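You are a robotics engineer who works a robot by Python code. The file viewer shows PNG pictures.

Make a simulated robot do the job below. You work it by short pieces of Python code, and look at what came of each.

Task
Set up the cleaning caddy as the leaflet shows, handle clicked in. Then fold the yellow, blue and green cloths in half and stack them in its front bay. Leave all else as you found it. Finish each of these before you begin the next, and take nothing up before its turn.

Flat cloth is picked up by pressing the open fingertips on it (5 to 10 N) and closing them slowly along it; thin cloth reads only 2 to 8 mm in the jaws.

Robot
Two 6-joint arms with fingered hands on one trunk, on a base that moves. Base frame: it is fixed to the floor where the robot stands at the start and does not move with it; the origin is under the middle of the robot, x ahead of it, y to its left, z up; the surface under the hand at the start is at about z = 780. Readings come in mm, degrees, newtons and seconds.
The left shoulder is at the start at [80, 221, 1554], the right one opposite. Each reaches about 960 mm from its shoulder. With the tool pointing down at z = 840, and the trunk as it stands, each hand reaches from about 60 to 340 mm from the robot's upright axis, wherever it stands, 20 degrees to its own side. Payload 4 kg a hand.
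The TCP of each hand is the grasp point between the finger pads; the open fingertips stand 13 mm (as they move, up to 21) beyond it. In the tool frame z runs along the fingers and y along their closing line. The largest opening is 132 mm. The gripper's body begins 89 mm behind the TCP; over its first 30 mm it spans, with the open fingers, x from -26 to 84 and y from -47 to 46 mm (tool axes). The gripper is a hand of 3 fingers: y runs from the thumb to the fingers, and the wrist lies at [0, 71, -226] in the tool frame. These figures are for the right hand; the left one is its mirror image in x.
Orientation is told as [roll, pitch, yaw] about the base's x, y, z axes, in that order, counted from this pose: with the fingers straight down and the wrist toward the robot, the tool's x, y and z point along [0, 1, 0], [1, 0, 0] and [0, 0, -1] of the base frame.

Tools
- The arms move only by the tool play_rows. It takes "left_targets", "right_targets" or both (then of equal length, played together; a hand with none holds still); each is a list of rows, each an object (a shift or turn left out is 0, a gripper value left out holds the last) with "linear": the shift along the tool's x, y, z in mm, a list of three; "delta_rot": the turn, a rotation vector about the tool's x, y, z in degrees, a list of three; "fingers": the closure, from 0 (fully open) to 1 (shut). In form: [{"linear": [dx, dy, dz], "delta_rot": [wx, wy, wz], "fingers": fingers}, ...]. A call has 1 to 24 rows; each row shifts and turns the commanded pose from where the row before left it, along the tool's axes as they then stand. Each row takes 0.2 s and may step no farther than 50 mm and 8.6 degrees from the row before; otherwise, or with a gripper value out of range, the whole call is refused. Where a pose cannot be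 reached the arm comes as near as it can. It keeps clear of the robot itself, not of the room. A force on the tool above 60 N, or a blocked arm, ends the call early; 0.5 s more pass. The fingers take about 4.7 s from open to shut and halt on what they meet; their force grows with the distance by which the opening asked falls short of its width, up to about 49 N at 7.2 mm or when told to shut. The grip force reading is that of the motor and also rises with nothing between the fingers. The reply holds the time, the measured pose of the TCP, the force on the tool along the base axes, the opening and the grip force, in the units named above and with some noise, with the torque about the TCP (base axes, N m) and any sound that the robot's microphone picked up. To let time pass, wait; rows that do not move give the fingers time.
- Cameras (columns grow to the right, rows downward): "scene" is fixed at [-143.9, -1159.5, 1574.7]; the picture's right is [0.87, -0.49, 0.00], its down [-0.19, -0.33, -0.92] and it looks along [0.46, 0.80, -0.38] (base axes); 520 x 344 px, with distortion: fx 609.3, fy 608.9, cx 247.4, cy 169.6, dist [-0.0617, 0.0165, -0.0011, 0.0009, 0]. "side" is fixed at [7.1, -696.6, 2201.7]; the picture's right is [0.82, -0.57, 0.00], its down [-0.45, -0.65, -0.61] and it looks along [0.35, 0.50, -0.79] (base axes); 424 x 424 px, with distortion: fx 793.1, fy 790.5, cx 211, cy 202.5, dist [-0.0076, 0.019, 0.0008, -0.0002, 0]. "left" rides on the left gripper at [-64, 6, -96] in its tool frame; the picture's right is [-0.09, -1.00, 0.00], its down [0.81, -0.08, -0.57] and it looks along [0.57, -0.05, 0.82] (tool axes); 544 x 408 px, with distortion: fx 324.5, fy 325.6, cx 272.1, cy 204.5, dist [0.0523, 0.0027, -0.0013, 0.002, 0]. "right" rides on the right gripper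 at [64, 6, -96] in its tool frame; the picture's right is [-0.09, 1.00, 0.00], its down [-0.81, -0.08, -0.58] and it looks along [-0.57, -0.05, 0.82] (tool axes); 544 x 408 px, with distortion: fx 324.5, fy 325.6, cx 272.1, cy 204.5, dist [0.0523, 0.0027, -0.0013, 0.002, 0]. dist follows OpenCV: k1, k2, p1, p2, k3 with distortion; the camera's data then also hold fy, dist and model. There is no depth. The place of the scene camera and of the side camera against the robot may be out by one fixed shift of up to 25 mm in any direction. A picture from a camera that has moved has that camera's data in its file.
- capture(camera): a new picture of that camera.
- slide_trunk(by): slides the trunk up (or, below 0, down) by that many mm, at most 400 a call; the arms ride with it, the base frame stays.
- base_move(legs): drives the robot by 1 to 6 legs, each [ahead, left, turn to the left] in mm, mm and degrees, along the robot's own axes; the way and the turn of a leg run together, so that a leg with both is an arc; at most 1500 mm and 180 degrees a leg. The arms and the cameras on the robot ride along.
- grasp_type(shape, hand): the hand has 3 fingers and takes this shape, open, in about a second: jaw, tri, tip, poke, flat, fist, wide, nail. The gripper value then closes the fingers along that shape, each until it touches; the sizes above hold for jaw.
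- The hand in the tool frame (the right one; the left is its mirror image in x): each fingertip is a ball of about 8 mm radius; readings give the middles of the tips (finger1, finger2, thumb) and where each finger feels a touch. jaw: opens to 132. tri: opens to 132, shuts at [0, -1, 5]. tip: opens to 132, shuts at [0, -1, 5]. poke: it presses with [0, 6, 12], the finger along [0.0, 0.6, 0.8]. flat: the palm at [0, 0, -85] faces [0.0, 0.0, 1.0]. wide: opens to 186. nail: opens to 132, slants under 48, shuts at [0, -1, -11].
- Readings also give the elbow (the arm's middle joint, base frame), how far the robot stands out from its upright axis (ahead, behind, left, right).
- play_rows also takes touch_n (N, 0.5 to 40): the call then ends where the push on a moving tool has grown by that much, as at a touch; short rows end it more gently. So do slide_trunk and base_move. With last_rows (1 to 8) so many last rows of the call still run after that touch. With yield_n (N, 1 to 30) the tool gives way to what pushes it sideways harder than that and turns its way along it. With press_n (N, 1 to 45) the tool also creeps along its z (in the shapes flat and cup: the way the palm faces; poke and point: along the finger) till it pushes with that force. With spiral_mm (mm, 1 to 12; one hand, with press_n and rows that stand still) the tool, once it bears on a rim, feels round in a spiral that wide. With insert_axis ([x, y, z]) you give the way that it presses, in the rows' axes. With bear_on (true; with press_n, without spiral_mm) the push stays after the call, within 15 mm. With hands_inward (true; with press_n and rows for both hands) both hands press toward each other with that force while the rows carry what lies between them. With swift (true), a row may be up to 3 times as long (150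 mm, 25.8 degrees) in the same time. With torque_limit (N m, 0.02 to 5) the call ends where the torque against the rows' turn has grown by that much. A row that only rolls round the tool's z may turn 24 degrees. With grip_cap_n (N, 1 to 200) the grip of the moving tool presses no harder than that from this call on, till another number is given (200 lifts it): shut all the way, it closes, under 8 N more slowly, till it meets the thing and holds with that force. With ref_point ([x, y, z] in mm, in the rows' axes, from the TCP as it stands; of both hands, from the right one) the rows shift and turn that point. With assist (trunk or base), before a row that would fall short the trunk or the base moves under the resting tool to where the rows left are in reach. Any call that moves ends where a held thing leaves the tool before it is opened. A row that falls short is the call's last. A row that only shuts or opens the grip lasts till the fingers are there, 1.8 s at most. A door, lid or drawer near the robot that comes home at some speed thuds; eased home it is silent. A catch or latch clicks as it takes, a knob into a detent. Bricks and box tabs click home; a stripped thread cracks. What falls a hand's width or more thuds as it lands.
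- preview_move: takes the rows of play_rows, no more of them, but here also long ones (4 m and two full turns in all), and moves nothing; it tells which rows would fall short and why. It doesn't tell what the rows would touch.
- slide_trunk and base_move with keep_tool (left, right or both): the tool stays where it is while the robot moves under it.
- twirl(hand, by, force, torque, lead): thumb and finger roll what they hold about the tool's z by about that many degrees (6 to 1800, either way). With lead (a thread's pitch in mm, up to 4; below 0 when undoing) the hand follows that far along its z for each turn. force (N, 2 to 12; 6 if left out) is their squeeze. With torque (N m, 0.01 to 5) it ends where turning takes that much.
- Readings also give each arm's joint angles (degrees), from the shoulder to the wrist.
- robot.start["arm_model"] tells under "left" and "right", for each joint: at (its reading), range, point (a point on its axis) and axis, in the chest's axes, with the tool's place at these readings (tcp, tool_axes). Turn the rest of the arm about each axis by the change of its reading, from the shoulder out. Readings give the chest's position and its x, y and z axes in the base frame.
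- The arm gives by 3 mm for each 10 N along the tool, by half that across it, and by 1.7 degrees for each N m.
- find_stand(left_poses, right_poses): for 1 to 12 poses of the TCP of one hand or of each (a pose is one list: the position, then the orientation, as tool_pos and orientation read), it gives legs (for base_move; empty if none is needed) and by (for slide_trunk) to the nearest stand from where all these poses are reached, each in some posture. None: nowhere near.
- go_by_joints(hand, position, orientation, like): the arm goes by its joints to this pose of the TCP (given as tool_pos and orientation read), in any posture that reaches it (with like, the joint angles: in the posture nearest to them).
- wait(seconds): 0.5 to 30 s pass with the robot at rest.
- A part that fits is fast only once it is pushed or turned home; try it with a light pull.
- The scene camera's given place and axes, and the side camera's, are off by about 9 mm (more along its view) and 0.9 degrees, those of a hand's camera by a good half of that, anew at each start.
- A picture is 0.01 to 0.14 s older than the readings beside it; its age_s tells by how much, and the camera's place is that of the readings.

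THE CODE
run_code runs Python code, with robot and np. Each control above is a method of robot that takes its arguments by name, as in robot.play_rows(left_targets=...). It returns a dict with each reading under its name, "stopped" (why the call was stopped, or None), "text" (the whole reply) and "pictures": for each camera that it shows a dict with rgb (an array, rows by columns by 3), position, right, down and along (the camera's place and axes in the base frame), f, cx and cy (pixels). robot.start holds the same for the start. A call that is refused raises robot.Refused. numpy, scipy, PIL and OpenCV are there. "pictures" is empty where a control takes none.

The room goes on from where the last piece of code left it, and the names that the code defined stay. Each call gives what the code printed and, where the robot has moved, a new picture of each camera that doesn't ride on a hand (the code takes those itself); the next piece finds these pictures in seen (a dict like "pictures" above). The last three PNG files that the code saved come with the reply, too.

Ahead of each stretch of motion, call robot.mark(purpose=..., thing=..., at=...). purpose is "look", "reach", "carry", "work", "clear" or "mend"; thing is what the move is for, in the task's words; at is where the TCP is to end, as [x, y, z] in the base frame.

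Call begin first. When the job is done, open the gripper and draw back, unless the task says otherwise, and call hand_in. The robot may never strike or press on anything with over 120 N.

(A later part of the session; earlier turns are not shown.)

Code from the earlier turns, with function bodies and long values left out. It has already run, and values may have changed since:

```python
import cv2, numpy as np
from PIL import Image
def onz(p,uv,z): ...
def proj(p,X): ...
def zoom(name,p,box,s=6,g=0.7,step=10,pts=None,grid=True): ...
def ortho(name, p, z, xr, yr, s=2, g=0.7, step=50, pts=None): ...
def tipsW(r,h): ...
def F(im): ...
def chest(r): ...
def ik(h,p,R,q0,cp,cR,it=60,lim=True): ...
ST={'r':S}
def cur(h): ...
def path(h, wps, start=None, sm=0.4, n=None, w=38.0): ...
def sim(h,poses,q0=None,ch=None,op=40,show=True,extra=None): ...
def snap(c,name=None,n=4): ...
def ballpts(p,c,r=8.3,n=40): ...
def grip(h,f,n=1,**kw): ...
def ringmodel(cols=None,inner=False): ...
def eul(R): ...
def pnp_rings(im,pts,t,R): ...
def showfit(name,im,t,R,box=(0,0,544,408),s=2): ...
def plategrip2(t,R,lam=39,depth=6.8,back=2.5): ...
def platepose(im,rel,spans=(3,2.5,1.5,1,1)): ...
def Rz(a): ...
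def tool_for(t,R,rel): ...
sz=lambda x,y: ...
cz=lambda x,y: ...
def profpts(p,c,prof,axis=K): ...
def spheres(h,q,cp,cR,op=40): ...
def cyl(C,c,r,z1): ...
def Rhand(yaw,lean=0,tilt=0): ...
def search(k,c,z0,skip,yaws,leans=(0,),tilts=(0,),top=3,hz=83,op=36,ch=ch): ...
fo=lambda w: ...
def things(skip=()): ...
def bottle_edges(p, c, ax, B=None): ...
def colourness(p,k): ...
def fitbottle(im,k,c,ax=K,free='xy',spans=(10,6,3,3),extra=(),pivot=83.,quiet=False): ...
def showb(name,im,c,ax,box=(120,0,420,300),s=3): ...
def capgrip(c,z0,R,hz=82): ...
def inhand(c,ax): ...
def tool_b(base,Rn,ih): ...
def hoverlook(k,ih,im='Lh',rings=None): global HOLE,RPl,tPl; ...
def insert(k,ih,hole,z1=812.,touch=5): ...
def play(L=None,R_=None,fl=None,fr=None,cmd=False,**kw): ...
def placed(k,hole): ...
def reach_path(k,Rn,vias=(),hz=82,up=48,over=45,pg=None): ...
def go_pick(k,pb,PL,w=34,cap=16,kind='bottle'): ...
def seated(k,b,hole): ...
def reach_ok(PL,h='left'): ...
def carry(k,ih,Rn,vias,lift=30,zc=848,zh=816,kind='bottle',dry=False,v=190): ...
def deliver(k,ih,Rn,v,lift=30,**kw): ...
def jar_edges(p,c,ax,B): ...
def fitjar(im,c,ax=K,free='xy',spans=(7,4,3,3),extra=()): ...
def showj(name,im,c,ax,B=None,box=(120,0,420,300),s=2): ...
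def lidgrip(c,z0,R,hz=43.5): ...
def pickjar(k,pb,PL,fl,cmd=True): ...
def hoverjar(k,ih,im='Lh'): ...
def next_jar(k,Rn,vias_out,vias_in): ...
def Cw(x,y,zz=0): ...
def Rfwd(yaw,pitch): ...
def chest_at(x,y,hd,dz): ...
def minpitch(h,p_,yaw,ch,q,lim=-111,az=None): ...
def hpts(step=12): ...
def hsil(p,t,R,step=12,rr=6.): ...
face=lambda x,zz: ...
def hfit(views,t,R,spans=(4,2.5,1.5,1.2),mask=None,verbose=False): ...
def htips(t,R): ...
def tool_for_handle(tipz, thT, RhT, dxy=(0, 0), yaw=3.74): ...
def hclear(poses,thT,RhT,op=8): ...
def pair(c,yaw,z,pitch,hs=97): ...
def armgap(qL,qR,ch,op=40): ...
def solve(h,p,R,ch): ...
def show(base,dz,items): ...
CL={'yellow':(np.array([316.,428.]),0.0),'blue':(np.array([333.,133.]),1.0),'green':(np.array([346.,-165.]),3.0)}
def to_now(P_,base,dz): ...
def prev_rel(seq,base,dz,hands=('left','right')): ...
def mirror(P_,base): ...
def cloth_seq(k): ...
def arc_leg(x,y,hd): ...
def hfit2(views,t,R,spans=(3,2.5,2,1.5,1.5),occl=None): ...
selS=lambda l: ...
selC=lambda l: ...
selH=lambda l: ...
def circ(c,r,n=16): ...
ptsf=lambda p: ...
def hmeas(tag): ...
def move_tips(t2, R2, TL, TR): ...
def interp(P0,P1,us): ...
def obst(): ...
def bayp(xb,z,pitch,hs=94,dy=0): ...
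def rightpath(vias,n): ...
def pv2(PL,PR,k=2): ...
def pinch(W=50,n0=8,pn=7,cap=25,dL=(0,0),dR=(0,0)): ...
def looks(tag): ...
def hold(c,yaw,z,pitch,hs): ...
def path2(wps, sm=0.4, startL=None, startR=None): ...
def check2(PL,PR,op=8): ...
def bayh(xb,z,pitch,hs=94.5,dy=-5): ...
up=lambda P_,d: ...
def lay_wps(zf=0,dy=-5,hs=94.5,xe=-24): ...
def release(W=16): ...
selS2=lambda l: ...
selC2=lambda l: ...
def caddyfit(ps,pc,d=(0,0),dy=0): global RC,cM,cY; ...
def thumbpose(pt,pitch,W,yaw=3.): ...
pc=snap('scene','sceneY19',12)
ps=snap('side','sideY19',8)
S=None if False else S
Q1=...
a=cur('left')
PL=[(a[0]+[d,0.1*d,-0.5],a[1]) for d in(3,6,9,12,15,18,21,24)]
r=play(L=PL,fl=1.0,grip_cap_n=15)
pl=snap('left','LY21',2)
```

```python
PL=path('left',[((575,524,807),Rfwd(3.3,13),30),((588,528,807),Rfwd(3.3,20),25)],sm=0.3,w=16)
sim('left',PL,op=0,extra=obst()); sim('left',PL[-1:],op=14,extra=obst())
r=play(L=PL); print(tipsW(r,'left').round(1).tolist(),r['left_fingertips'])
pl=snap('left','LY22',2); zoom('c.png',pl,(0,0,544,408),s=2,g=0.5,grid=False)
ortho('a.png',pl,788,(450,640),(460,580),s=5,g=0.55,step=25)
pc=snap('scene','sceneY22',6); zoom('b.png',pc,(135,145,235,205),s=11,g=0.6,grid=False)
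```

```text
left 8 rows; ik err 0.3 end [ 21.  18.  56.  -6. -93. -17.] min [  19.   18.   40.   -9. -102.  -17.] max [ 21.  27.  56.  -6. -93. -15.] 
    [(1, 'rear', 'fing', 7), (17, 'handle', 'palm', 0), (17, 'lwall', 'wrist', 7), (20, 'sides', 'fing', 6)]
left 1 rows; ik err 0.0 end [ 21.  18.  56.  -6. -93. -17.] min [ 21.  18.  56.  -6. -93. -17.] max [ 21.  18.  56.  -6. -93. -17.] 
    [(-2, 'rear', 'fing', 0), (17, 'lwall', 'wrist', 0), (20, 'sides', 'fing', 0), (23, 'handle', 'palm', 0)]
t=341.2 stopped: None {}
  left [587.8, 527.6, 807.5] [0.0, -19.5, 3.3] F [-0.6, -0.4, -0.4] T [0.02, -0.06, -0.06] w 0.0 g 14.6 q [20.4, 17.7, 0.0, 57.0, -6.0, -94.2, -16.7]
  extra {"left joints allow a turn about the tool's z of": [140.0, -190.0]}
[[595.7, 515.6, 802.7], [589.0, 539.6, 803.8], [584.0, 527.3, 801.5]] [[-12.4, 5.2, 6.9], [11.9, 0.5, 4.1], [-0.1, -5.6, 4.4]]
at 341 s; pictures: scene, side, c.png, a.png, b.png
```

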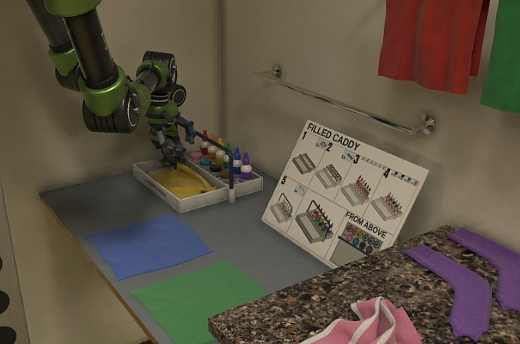

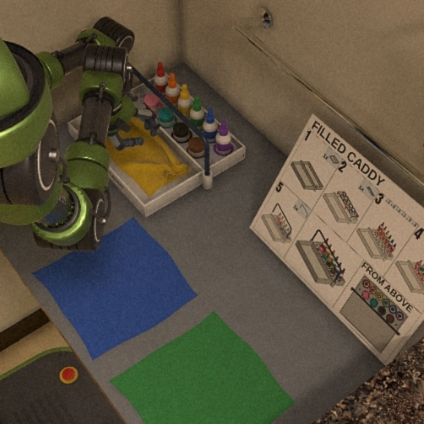

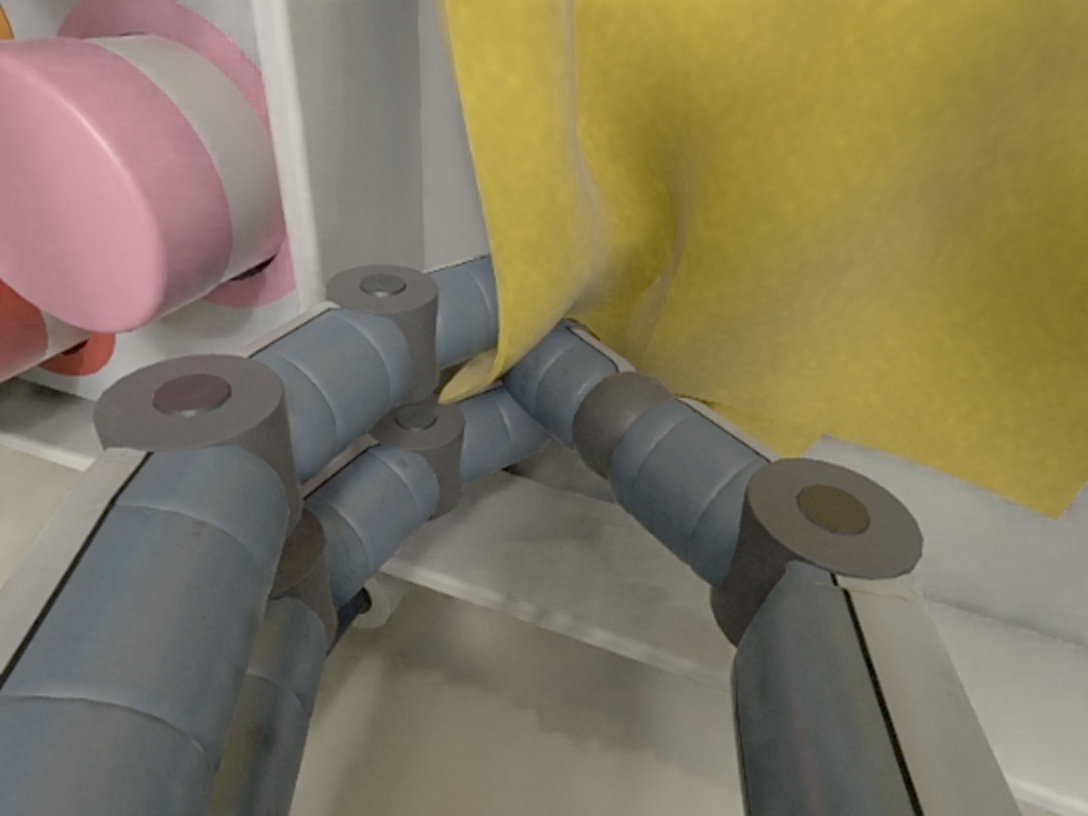

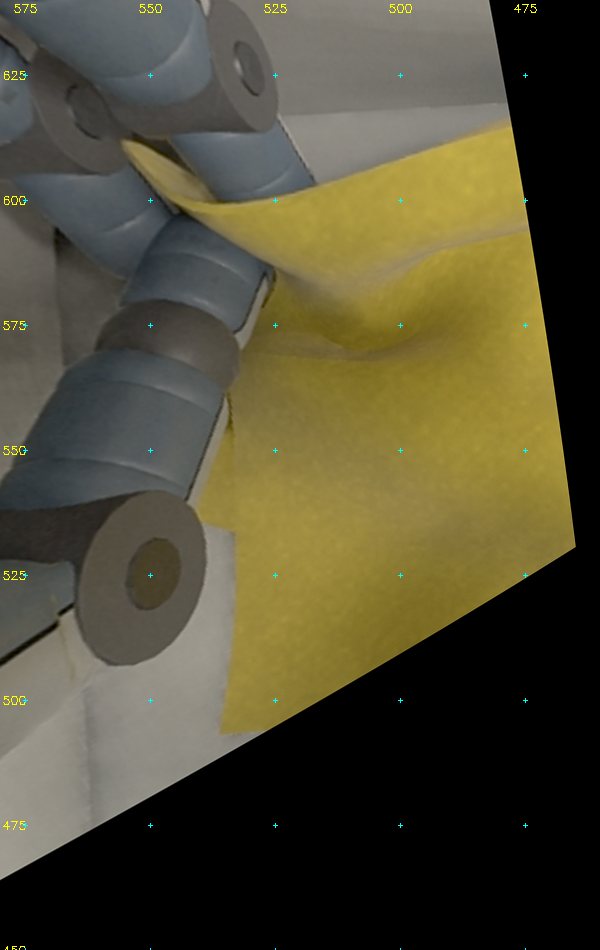

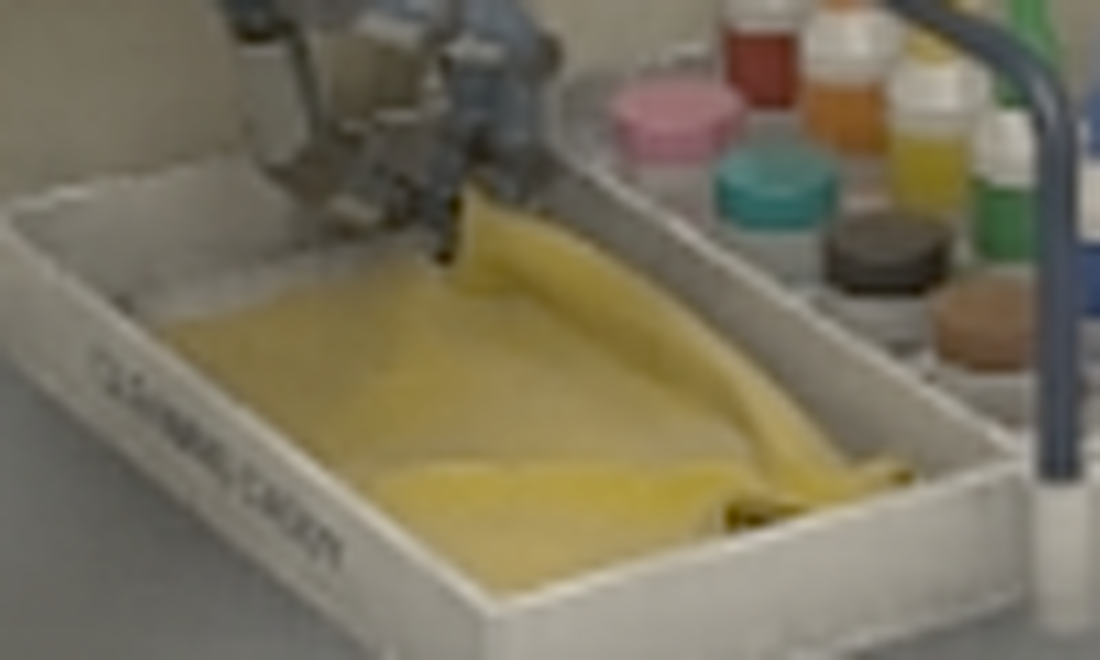

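```python
a=cur('left')
PL=[(a[0]+[dx,dy,dz],Rfwd(3.3,p_)) for dx,dy,dz,p_ in((0,0,0,19.5),(0,0,0,19.5),(-1,1,2,20),(-1,3,7,21),(-1,5,14,22),(-2,7,22,23),(-4,9,30,24),(-9,11,36,23),(-16,12,39,21),(-22,12,40,19))]
sim('left',PL,op=10,extra=obst())
r=play(L=PL,fl=fo(10)); print(tipsW(r,'left').round(1).tolist(),r['left_fingertips'])
pl=snap('left','LY23',2); zoom('c.png',pl,(0,0,544,408),s=2,g=0.5,grid=False)
ortho('a.png',pl,788,(450,640),(460,580),s=5,g=0.55,step=25)
pc=snap('scene','sceneY23',6); zoom('b.png',pc,(135,145,235,205),s=11,g=0.6,step=10)
```

```text
left 10 rows; ik err 0.3 end [  23.   14.   69.   -7. -103.  -20.] min [  21.   13.   55.   -7. -103.  -20.] max [ 23.  19.  70.  -5. -94. -17.] 
    [(-1, 'rear', 'fing', 0), (5, 'lwall', 'wrist', 8), (12, 'handle', 'fing', 7), (16, 'sides', 'fing', 4)]
t=344.5 stopped: None {}
  left [565.9, 540.1, 847.6] [0.1, -19.2, 3.2] F [0.5, -0.3, -0.7] T [0.02, 0.08, -0.03] w 10.0 g 0.1 q [22.8, 12.8, 0.0, 71.0, -7.2, -103.2, -20.1]
  extra {"left joints allow a turn about the tool's z of": [140.0, -190.0]}
[[579.9, 528.9, 846.4], [578.1, 552.1, 846.9], [554.0, 539.2, 838.7]] [[-12.0, 12.2, 5.5], [11.3, 11.9, 4.9], [-0.2, -14.2, 4.5]]
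at 345 s; pictures: scene, side, c.png, a.png, b.png
```

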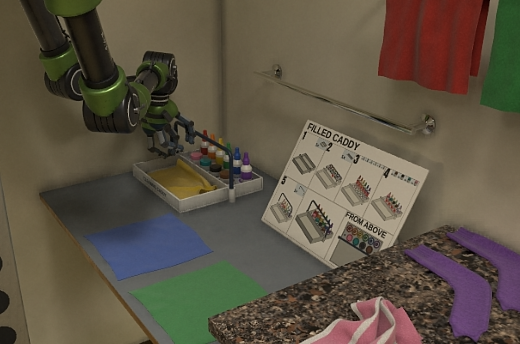

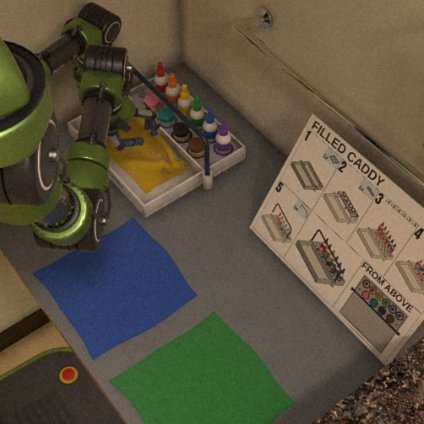

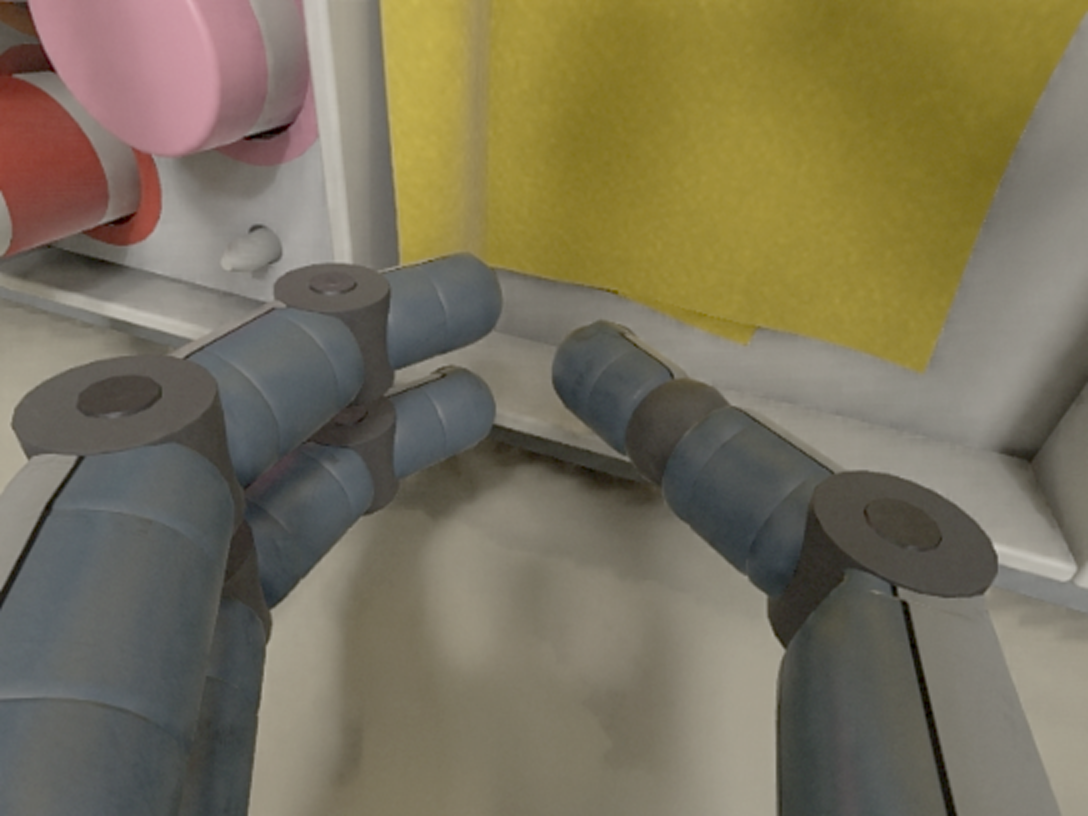

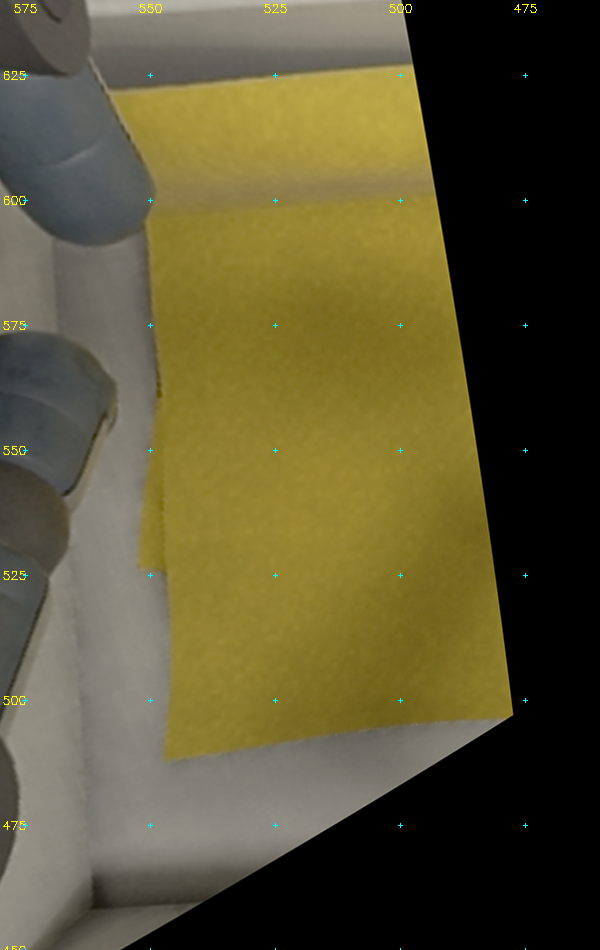

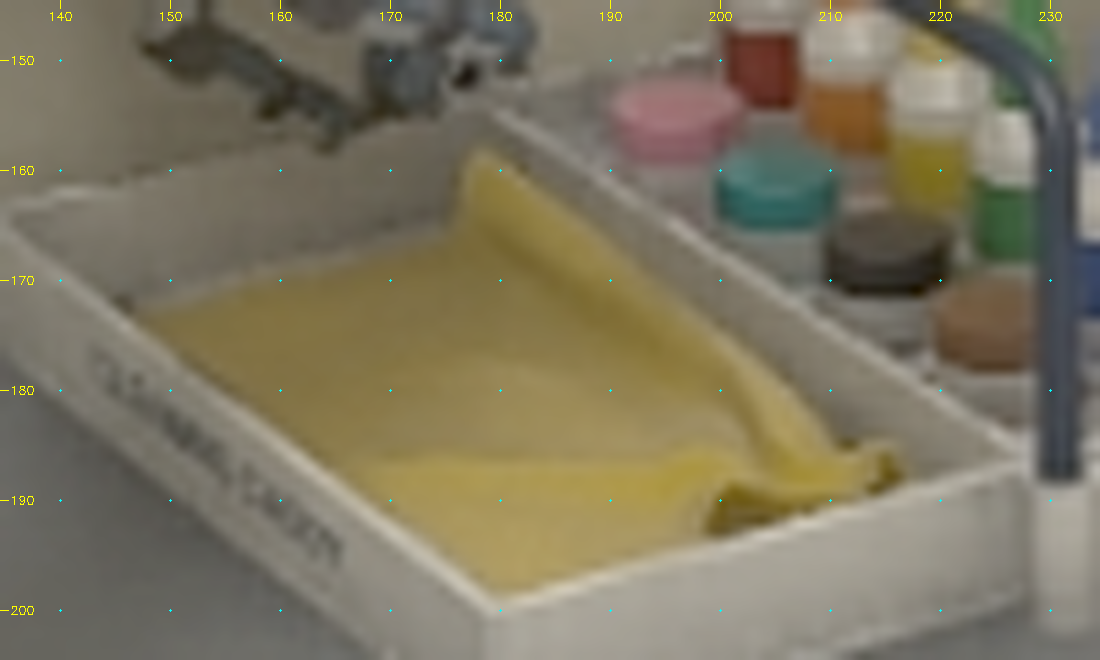

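```python
ps=snap('side','sideY23',12); pr=snap('right','RY23',6); pc=snap('scene','sceneY23',12)
ortho('a.png',ps,790,(440,650),(240,590),s=3,g=0.6)
ortho('b.png',pr,790,(440,650),(240,400),s=5,g=0.55,step=25)
zoom('c.png',ps,(130,140,205,205),s=14,g=0.6,grid=False)
caddyfit(ps,pc);
```

```text
n [125, 103] med 0.22
bar [627.3 416.7 931.6] tips [618.1 585.2 788.6] [635.7 245.7 791.6]
[627.2 416.3   0. ] 2.9681822371119595
at 345 s; pictures: a.png, b.png, c.png
```

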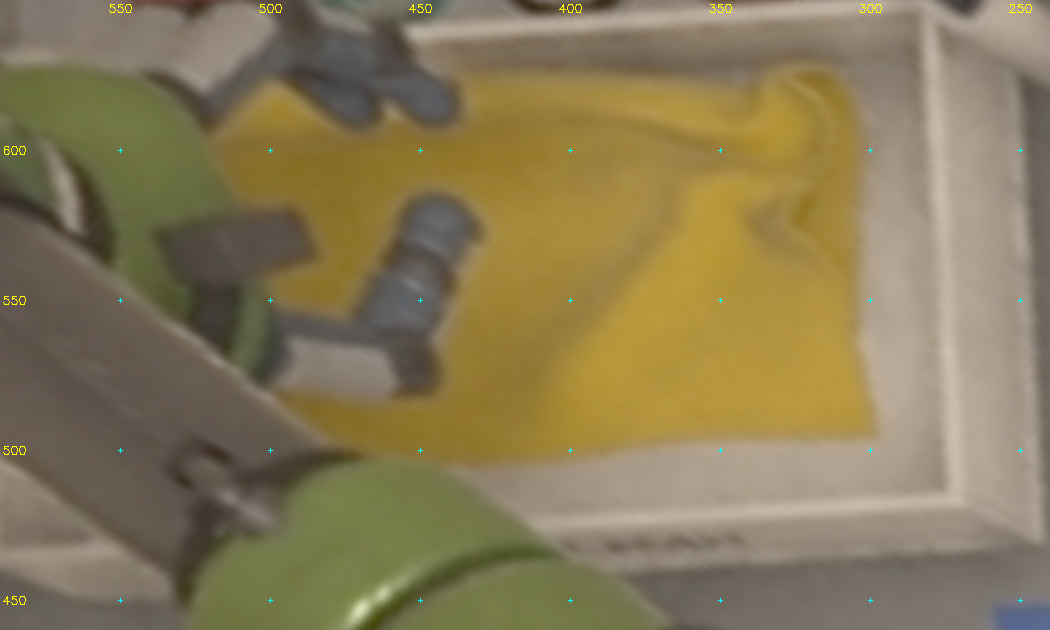

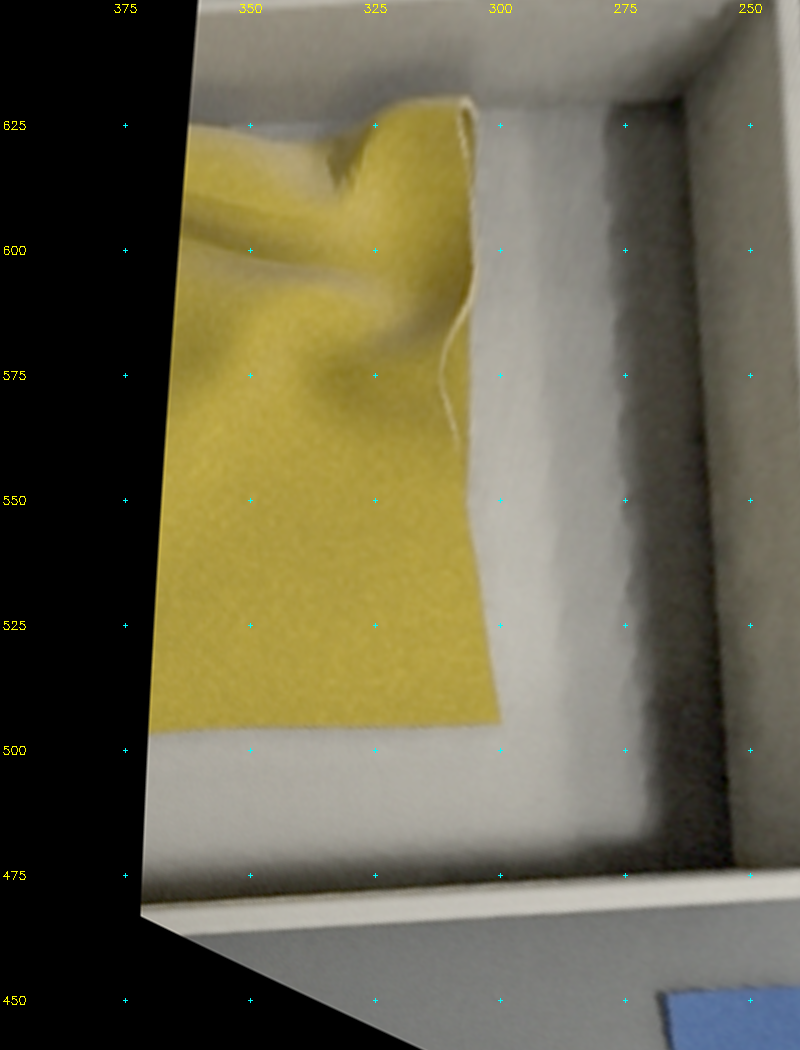

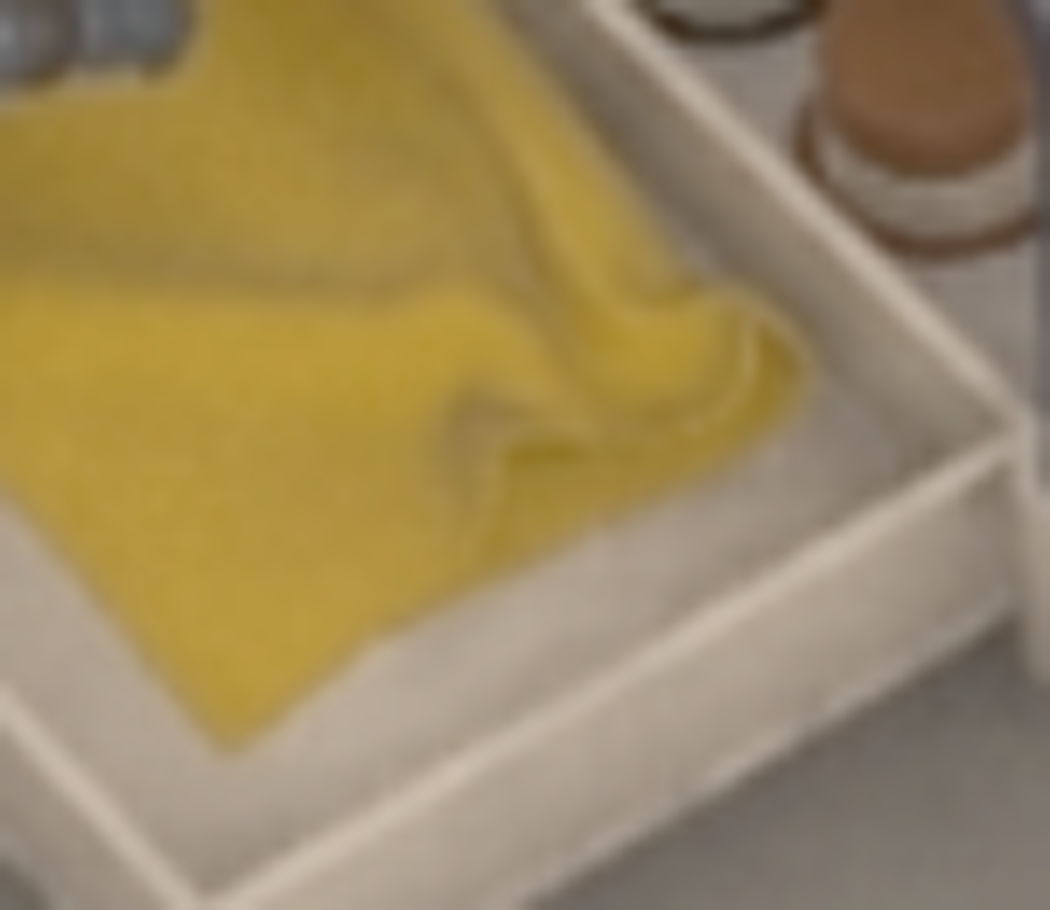

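```python
cM=np.array([627.4,417.5,0]); cY=3.15; RC=Rz(cY)
CL['blue']=(np.array([328.5,134.]),0.3); c,yw=CL['blue']
VB=pair(c+[55,0],yw,885,19,94)
T0=thumbpose((505,425,822),8,44); T1=thumbpose((505,425,799),8,44)
PR=path('right',[((470,200,935),Rfwd(1,28),200),(VB[1][0],VB[1][1],170)],sm=0.5)
PL=path('left',[((560,530,850),Rfwd(3,18),25),((540,440,845),Rfwd(3,10),110),(T0[0],T0[1],70),(T1[0],T1[1],50)],sm=0.3)
n=max(len(PL),len(PR)); PR+=[PR[-1]]*(n-len(PR)); PL+=[PL[-1]]*(n-len(PL))
def gaps2(PL,PR,op=40):
    ch=chest(ST['r']); qa=np.array(ST['r']['left_joint angles']); qb=np.array(ST['r']['right_joint angles']); g=[]
    for a,b in zip(PL,PR):
        qa=ik('left',*a,qa,*ch)[0]; qb=ik('right',*b,qb,*ch)[0]; g.append(armgap(qa,qb,ch,op)[0])
    return g
print(gaps2(PL,PR))
if check2(PL,PR,op=44):
    robot.mark(purpose='work',thing='yellow cloth',at=[558,427,805])
    r=play(L=PL,R_=PR,fl=fo(44),fr=fo(34)); print(tipsW(r,'left').round(1).tolist())
    pl=snap('left','LY24',2); zoom('c.png',pl,(0,0,544,408),s=2,g=0.5,grid=False)
    ortho('a.png',pl,788,(450,640),(370,560),s=4,g=0.55,step=25)
```

```text
[58, 72, 89, 99, 110, 121, 134, 148, 165, 182, 194, 198]
left 12 rows; ik err 0.3 end [   9.   13.   63.   -3. -108.   -6.] min [   9.   11.   63.   -7. -113.  -20.] max [  23.   13.   73.   -3. -103.   -6.] 
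    [(5, 'front', 'fing', 11), (6, 'lwall', 'wrist', 0), (14, 'handle', 'fing', 0), (22, 'sides', 'fing', 0)]
right 12 rows; ik err 0.1 end [ -27.  -17.  109.   10. -111.   28.] min [ -50.  -17.   79.    6. -111.   28.] max [ -27.   19.  109.   11. -103.   49.] 
    [(78, 'handle', 'fing', 0), (94, 'front', 'fing', 3), (94, 'sides', 'fing', 3), (154, 'rear', 'fing', 0)]
preview: ['every row is in reach']
t=347.4 stopped: None {}
  left [534.7, 426.2, 806.2] [0.0, -8.2, 2.8] F [-0.4, -0.7, 0.4] T [0.07, -0.04, -0.02] w 43.8 g 0.1 q [8.7, 12.3, 0.0, 63.8, -3.3, -107.7, -6.1]
  right [384.5, 39.8, 883.3] [0.2, -19.2, 0.1] F [0.3, 0.9, -0.5] T [-0.12, 0.06, 0.0] w 31.6 g 0.0 q [-26.6, -17.5, 0.0, 109.1, 9.8, -109.9, 28.4]
  extra {"left joints allow a turn about the tool's z of": [170.0, -180.0], "right joints allow a turn about the tool's z of": [130.0, -200.0]}
[[565.8, 415.6, 805.8], [563.7, 440.0, 805.1], [504.0, 424.9, 797.2]]
at 347 s; pictures: scene, side, c.png, a.png
```

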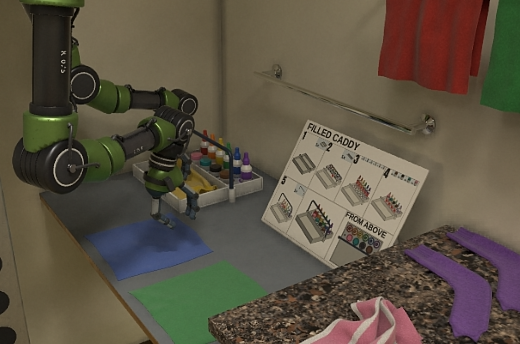

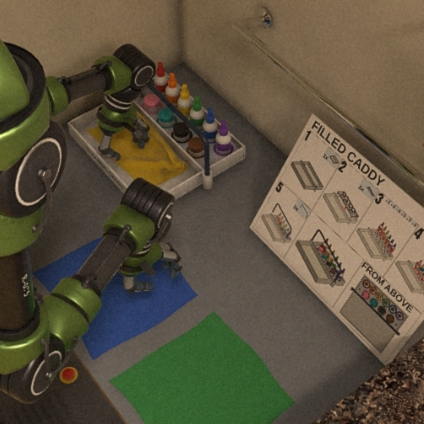

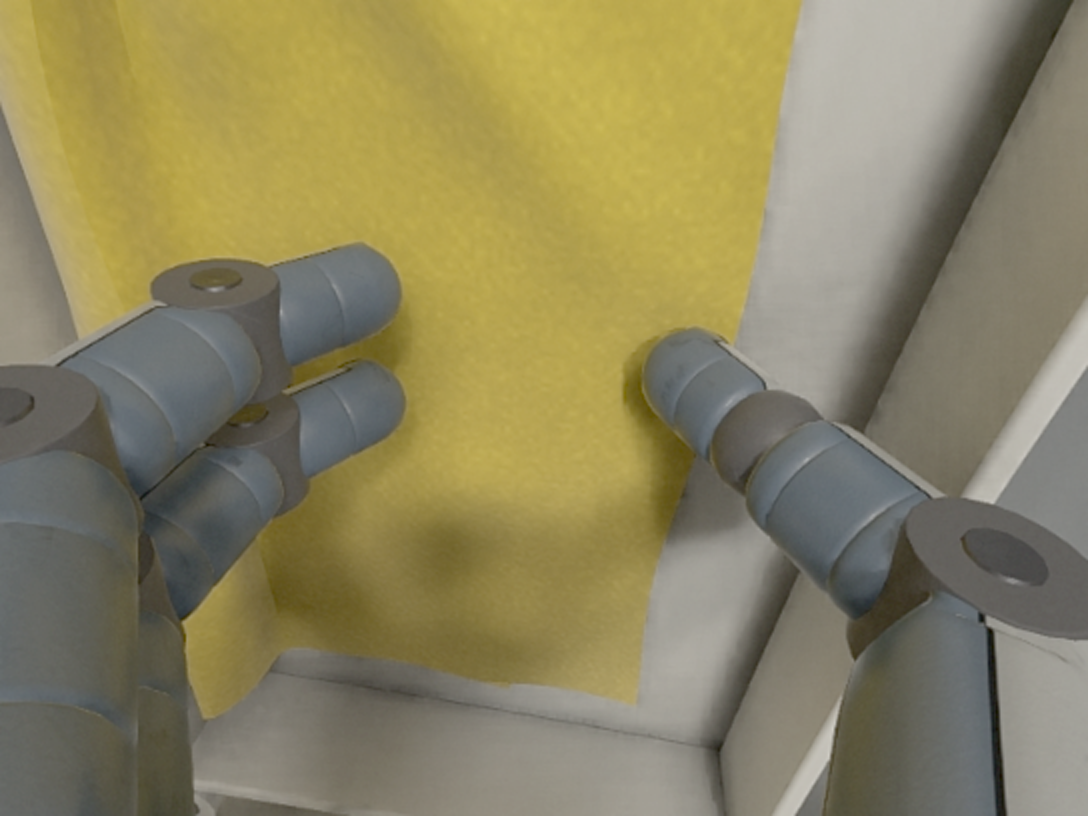

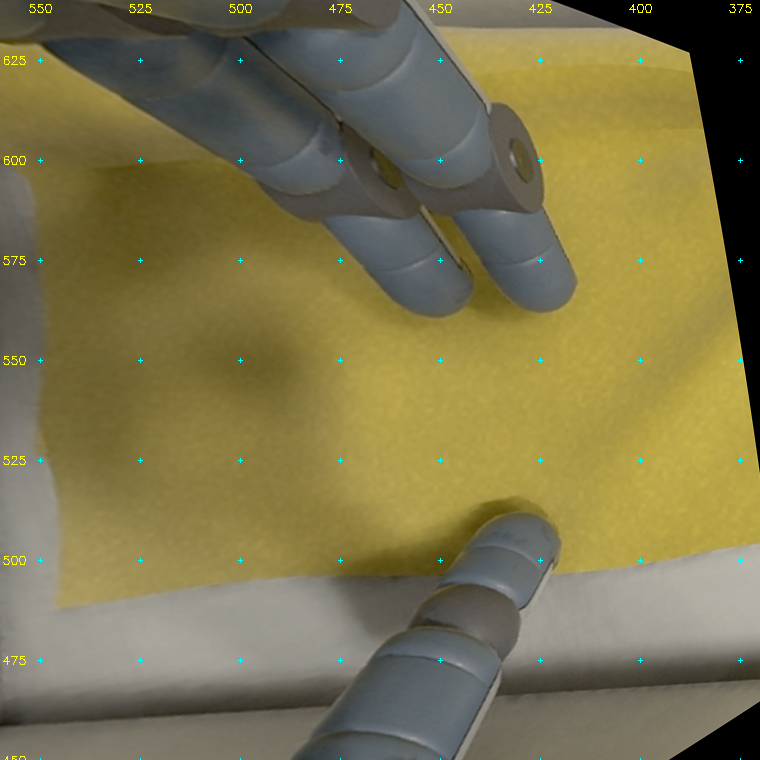

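```python
a=cur('left'); f_=RC@[1,0,0]
PL=[(a[0]+d*f_+[0,0,-0.5],a[1]) for d in(0,0,2,6,10,14,18,21,23)]
r=play(L=PL,press_n=3); print(tipsW(r,'left').round(1).tolist())
pl=snap('left','LY25',2); zoom('c.png',pl,(0,0,544,408),s=2,g=0.5,grid=False)
ps=snap('side','sideY25',8); ortho('a.png',ps,790,(440,650),(240,590),s=3,g=0.6)
ortho('b.png',pl,788,(450,640),(370,570),s=4,g=0.55,step=25)
```

```text
t=349.9 stopped: None {}
  left [557.4, 427.0, 805.8] [0.0, -8.1, 2.8] F [-0.7, -0.4, 0.3] T [0.05, -0.09, -0.03] w 43.9 g 0.0 q [8.4, 16.6, 0.0, 57.7, -3.1, -105.9, -5.7]
  extra {"left joints allow a turn about the tool's z of": [170.0, -180.0]}
[[588.5, 416.4, 805.3], [586.4, 440.8, 804.7], [528.2, 425.4, 797.4]]
at 350 s; pictures: scene, side, c.png, a.png, b.png
```

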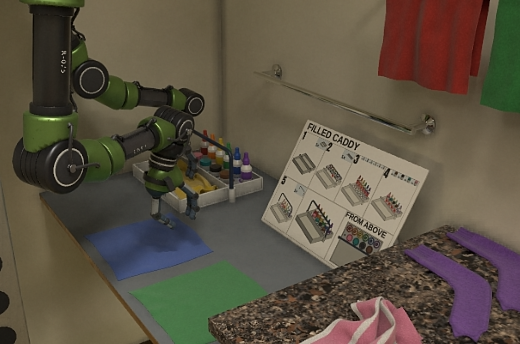

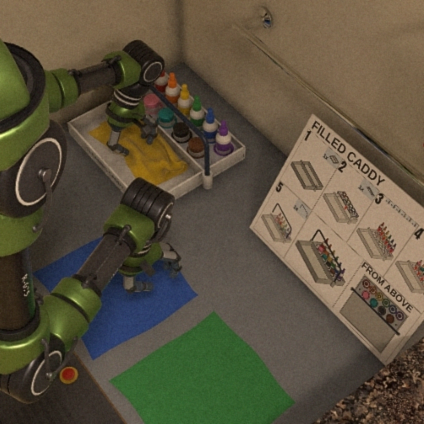

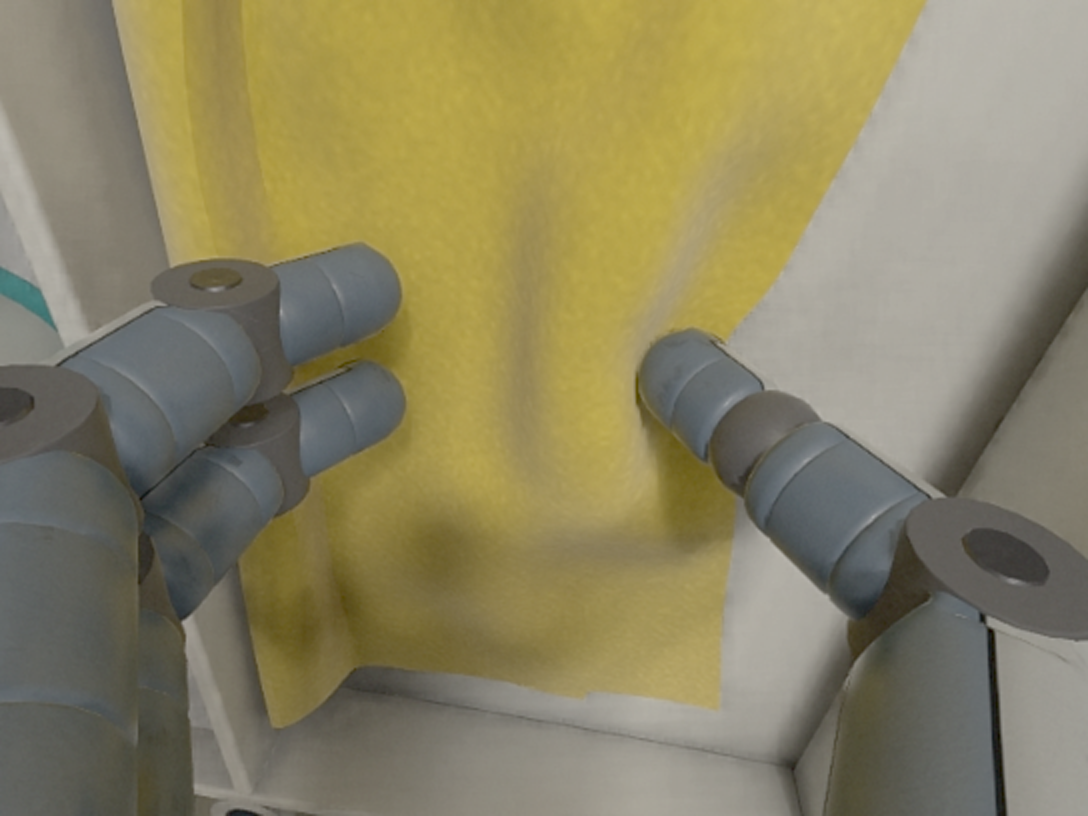

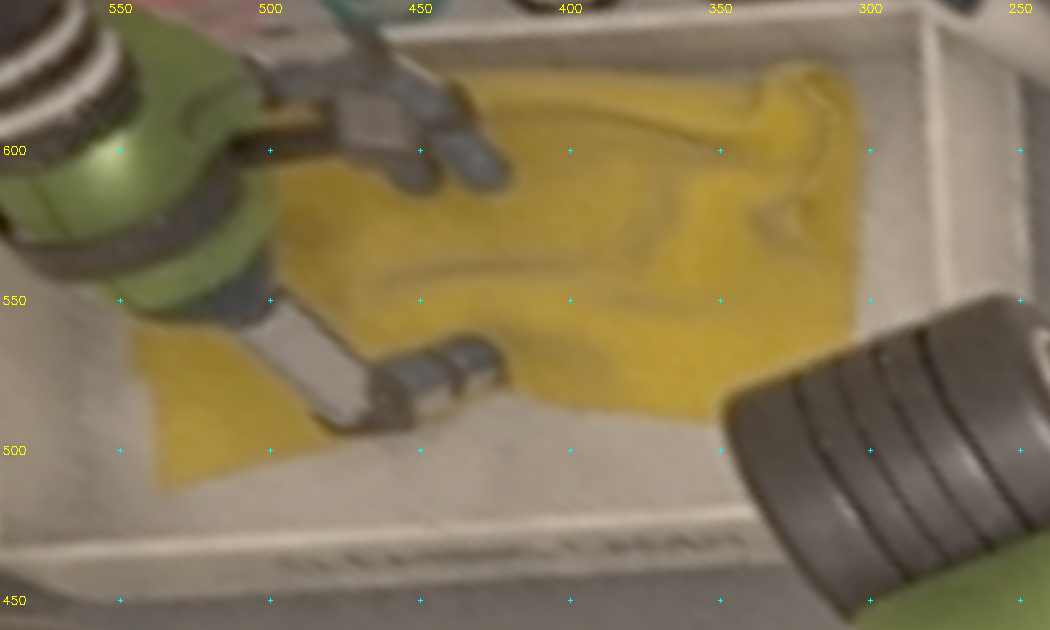

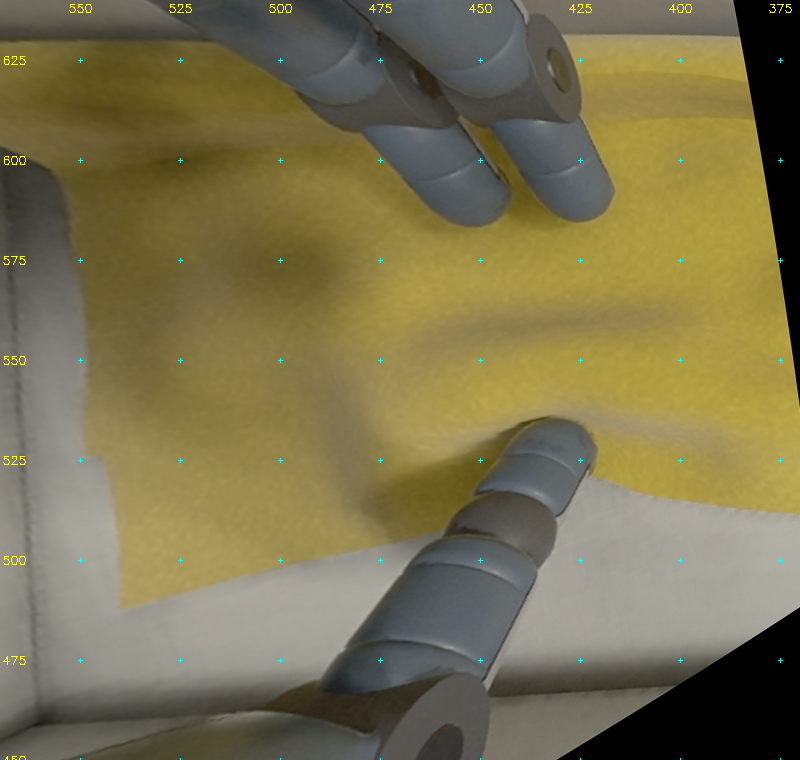

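```python
def tuck(x,y,dist,yaw=3.):
    tp=tipsW(ST['r'],'left')[2]; a=cur('left')
    A1=thumbpose((tp[0]-1,tp[1],tp[2]+17),8,44); A2=thumbpose((x+2,y,816),8,44); A3=thumbpose((x,y,798),8,44)
    PL=path('left',[(a[0]+[0,0,17],a[1],70),(A2[0],A2[1],170),(A3[0],A3[1],50)],sm=0.15)
    sim('left',PL,op=44,extra=obst())
    r=play(L=PL); print(tipsW(r,'left').round(1).tolist())
    a=cur('left'); ds=[0,0,2]+list(np.arange(6,dist-1,4))+[dist]
    r=play(L=[(a[0]+d*f_+[0,0,-1.0],a[1]) for d in ds],press_n=3); print(tipsW(r,'left').round(1).tolist())
tuck(499.5,524,24)
pl=snap('left','LY26',2); ortho('b.png',pl,788,(450,640),(470,580),s=4,g=0.55,step=25)
ps=snap('side','sideY26',8); ortho('a.png',ps,790,(440,650),(240,590),s=3,g=0.6)
```

```text
left 7 rows; ik err 0.2 end [  21.   17.   56.  -10. -104.  -18.] min [   9.   16.   56.  -10. -109.  -19.] max [  21.   17.   62.   -3. -104.   -6.] 
    [(5, 'front', 'fing', 6), (15, 'rear', 'fing', 0), (17, 'lwall', 'wrist', 4), (18, 'sides', 'fing', 6)]
t=351.8 stopped: None {}
  left [529.3, 525.9, 806.5] [-0.1, -8.1, 2.8] F [-0.2, -0.3, 0.7] T [0.01, -0.01, -0.02] w 42.6 g 0.0 q [21.1, 16.2, 0.0, 58.4, -9.9, -104.8, -18.4]
  extra {"left joints allow a turn about the tool's z of": [150.0, -190.0]}
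[[560.4, 515.3, 806.0], [558.3, 539.7, 805.3], [499.2, 523.5, 797.0]]
t=354.2 stopped: None {}
  left [553.2, 526.8, 805.6] [0.0, -8.0, 2.8] F [-0.9, 0.1, 0.2] T [-0.03, -0.08, -0.02] w 44.1 g 0.0 q [20.2, 21.1, 0.0, 50.9, -9.3, -102.5, -17.0]
  extra {"left joints allow a turn about the tool's z of": [150.0, -190.0]}
[[584.3, 516.2, 805.0], [582.2, 540.6, 804.4], [522.9, 525.5, 797.5]]
at 354 s; pictures: scene, side, b.png, a.png
```

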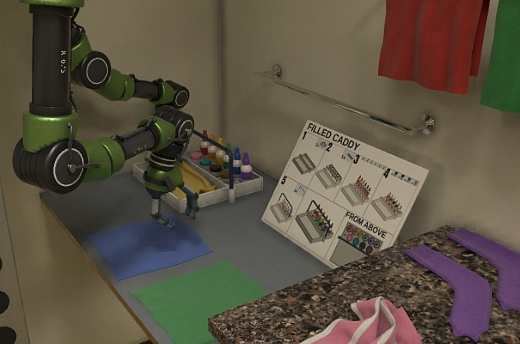

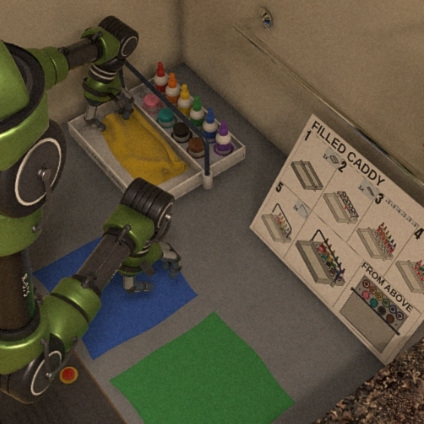

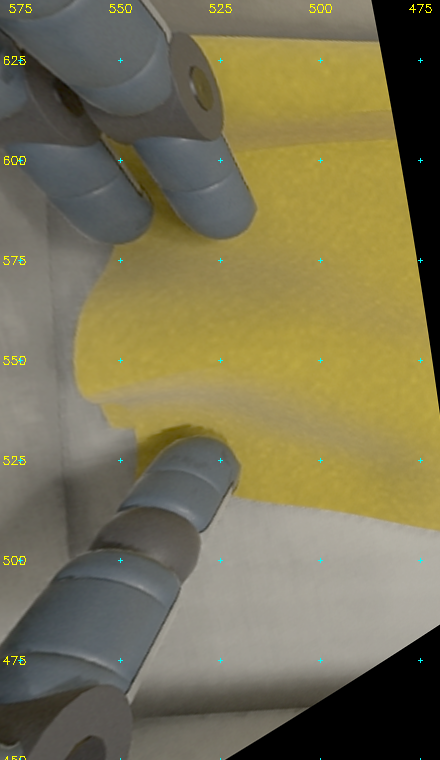

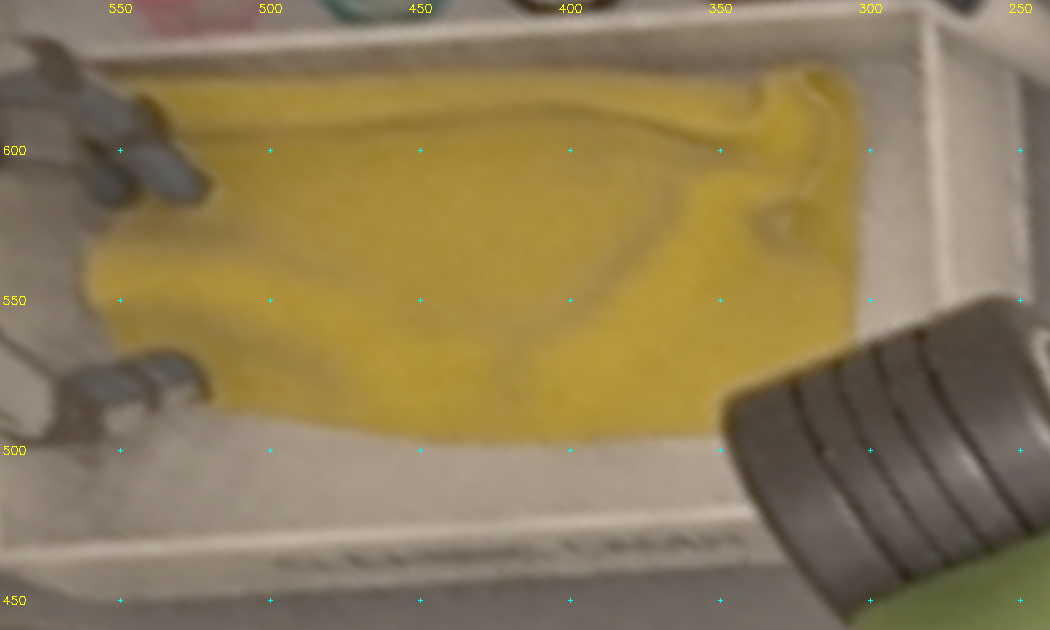

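```python
ob=ortho(None,F('sceneY16'),781.5,(180,480),(-10,280),s=3,g=0.7,step=25); ob2=ortho(None,F('side19'),781.5,(180,480),(-10,280),s=3,g=0.7,step=25)
Image.fromarray(ob).save('c.png')
c,yw=CL['blue']; a=cur('left'); b=cur('right')
V2=pair(c+[2,0],yw,835,7,94); V3=pair(c,yw,803,2.5,94)
PL=path('left',[(a[0]+[-2,0,22],Rfwd(3,10),70),((520,490,885),Rfwd(2,20),150),(VB[0][0]+[20,40,5],Rfwd(1,21),200),(VB[0][0],VB[0][1],150)],sm=0.3)
P2=path2([(V2,110),(V3,55)],sm=0.3,startL=PL[-1],startR=b)
PR=[b]*len(PL)+P2[1]; PL=PL+P2[0]
print(gaps2(PL,PR,34))
if check2(PL,PR,op=34):
    robot.mark(purpose='reach',thing='blue cloth',at=[float(v) for v in V3[0][0].round()])
    r=play(L=PL,R_=PR,fl=[fo(44)]*3+[fo(34)]*(len(PL)-3),fr=fo(34)); print(tipsW(r,'left').round(1).tolist(),tipsW(r,'right').round(1).tolist())
    pl=snap('left','LB0',2); pr=snap('right','RB0',2); ps=snap('side','sideB0',8); pc=snap('scene','sceneB0',4)
    ia=ortho(None,pl,782,(180,480),(160,290),s=3,step=25); ib=ortho(None,pr,782,(180,480),(-20,110),s=3,step=25); Image.fromarray(np.hstack([ia,ib])).save('b.png')
    ortho('a.png',ps,790,(440,650),(240,590),s=3,g=0.6)
```

```text
[230, 227, 222, 221, 223, 229, 226, 188, 150, 112, 75, 42, 19, 10, 10, 10, 10, 10, 10, 10, 10, 10]
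left 22 rows; ik err 0.3 end [ -27.  -12.   89.   18. -111.   29.] min [ -29.  -17.   51.   -9. -113.  -19.] max [  20.   21.  109.   18. -103.   31.] 
    [(17, 'lwall', 'wrist', 0), (17, 'rear', 'fing', 0), (19, 'sides', 'fing', 0), (28, 'front', 'fing', 0)]
right 22 rows; ik err 0.3 end [ -26.  -12.   90.   16. -111.   27.] min [ -27.  -17.   90.   10. -112.   27.] max [ -26.  -12.  108.   16. -110.   29.] 
    [(99, 'table', 'palm', 21), (195, 'front', 'cam', 21), (195, 'sides', 'cam', 21), (243, 'leaflet', 'fing', 21)]
preview: ['every row is in reach']
t=359.7 stopped: None {}
  left [328.8, 227.1, 802.3] [0.2, -2.5, 0.5] F [-0.1, 0.1, 0.6] T [-0.04, -0.02, -0.02] w 33.0 g 0.0 q [-28.0, -11.8, 0.0, 89.2, 17.8, -110.5, 29.7]
  right [329.0, 39.2, 802.7] [0.0, -2.6, 0.4] F [0.6, 0.1, -0.2] T [-0.01, 0.1, 0.02] w 31.6 g 0.1 q [-25.6, -12.9, 0.0, 90.2, 16.1, -111.2, 26.5]
  extra {"left joints allow a turn about the tool's z of": [200.0, -130.0], "right joints allow a turn about the tool's z of": [130.0, -200.0]}
[[355.3, 215.0, 797.1], [353.6, 238.7, 797.6], [303.0, 227.2, 797.3]] [[354.0, 50.5, 796.6], [353.7, 28.1, 797.7], [302.9, 38.9, 798.0]]
at 360 s; pictures: scene, side, c.png, b.png, a.png
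```

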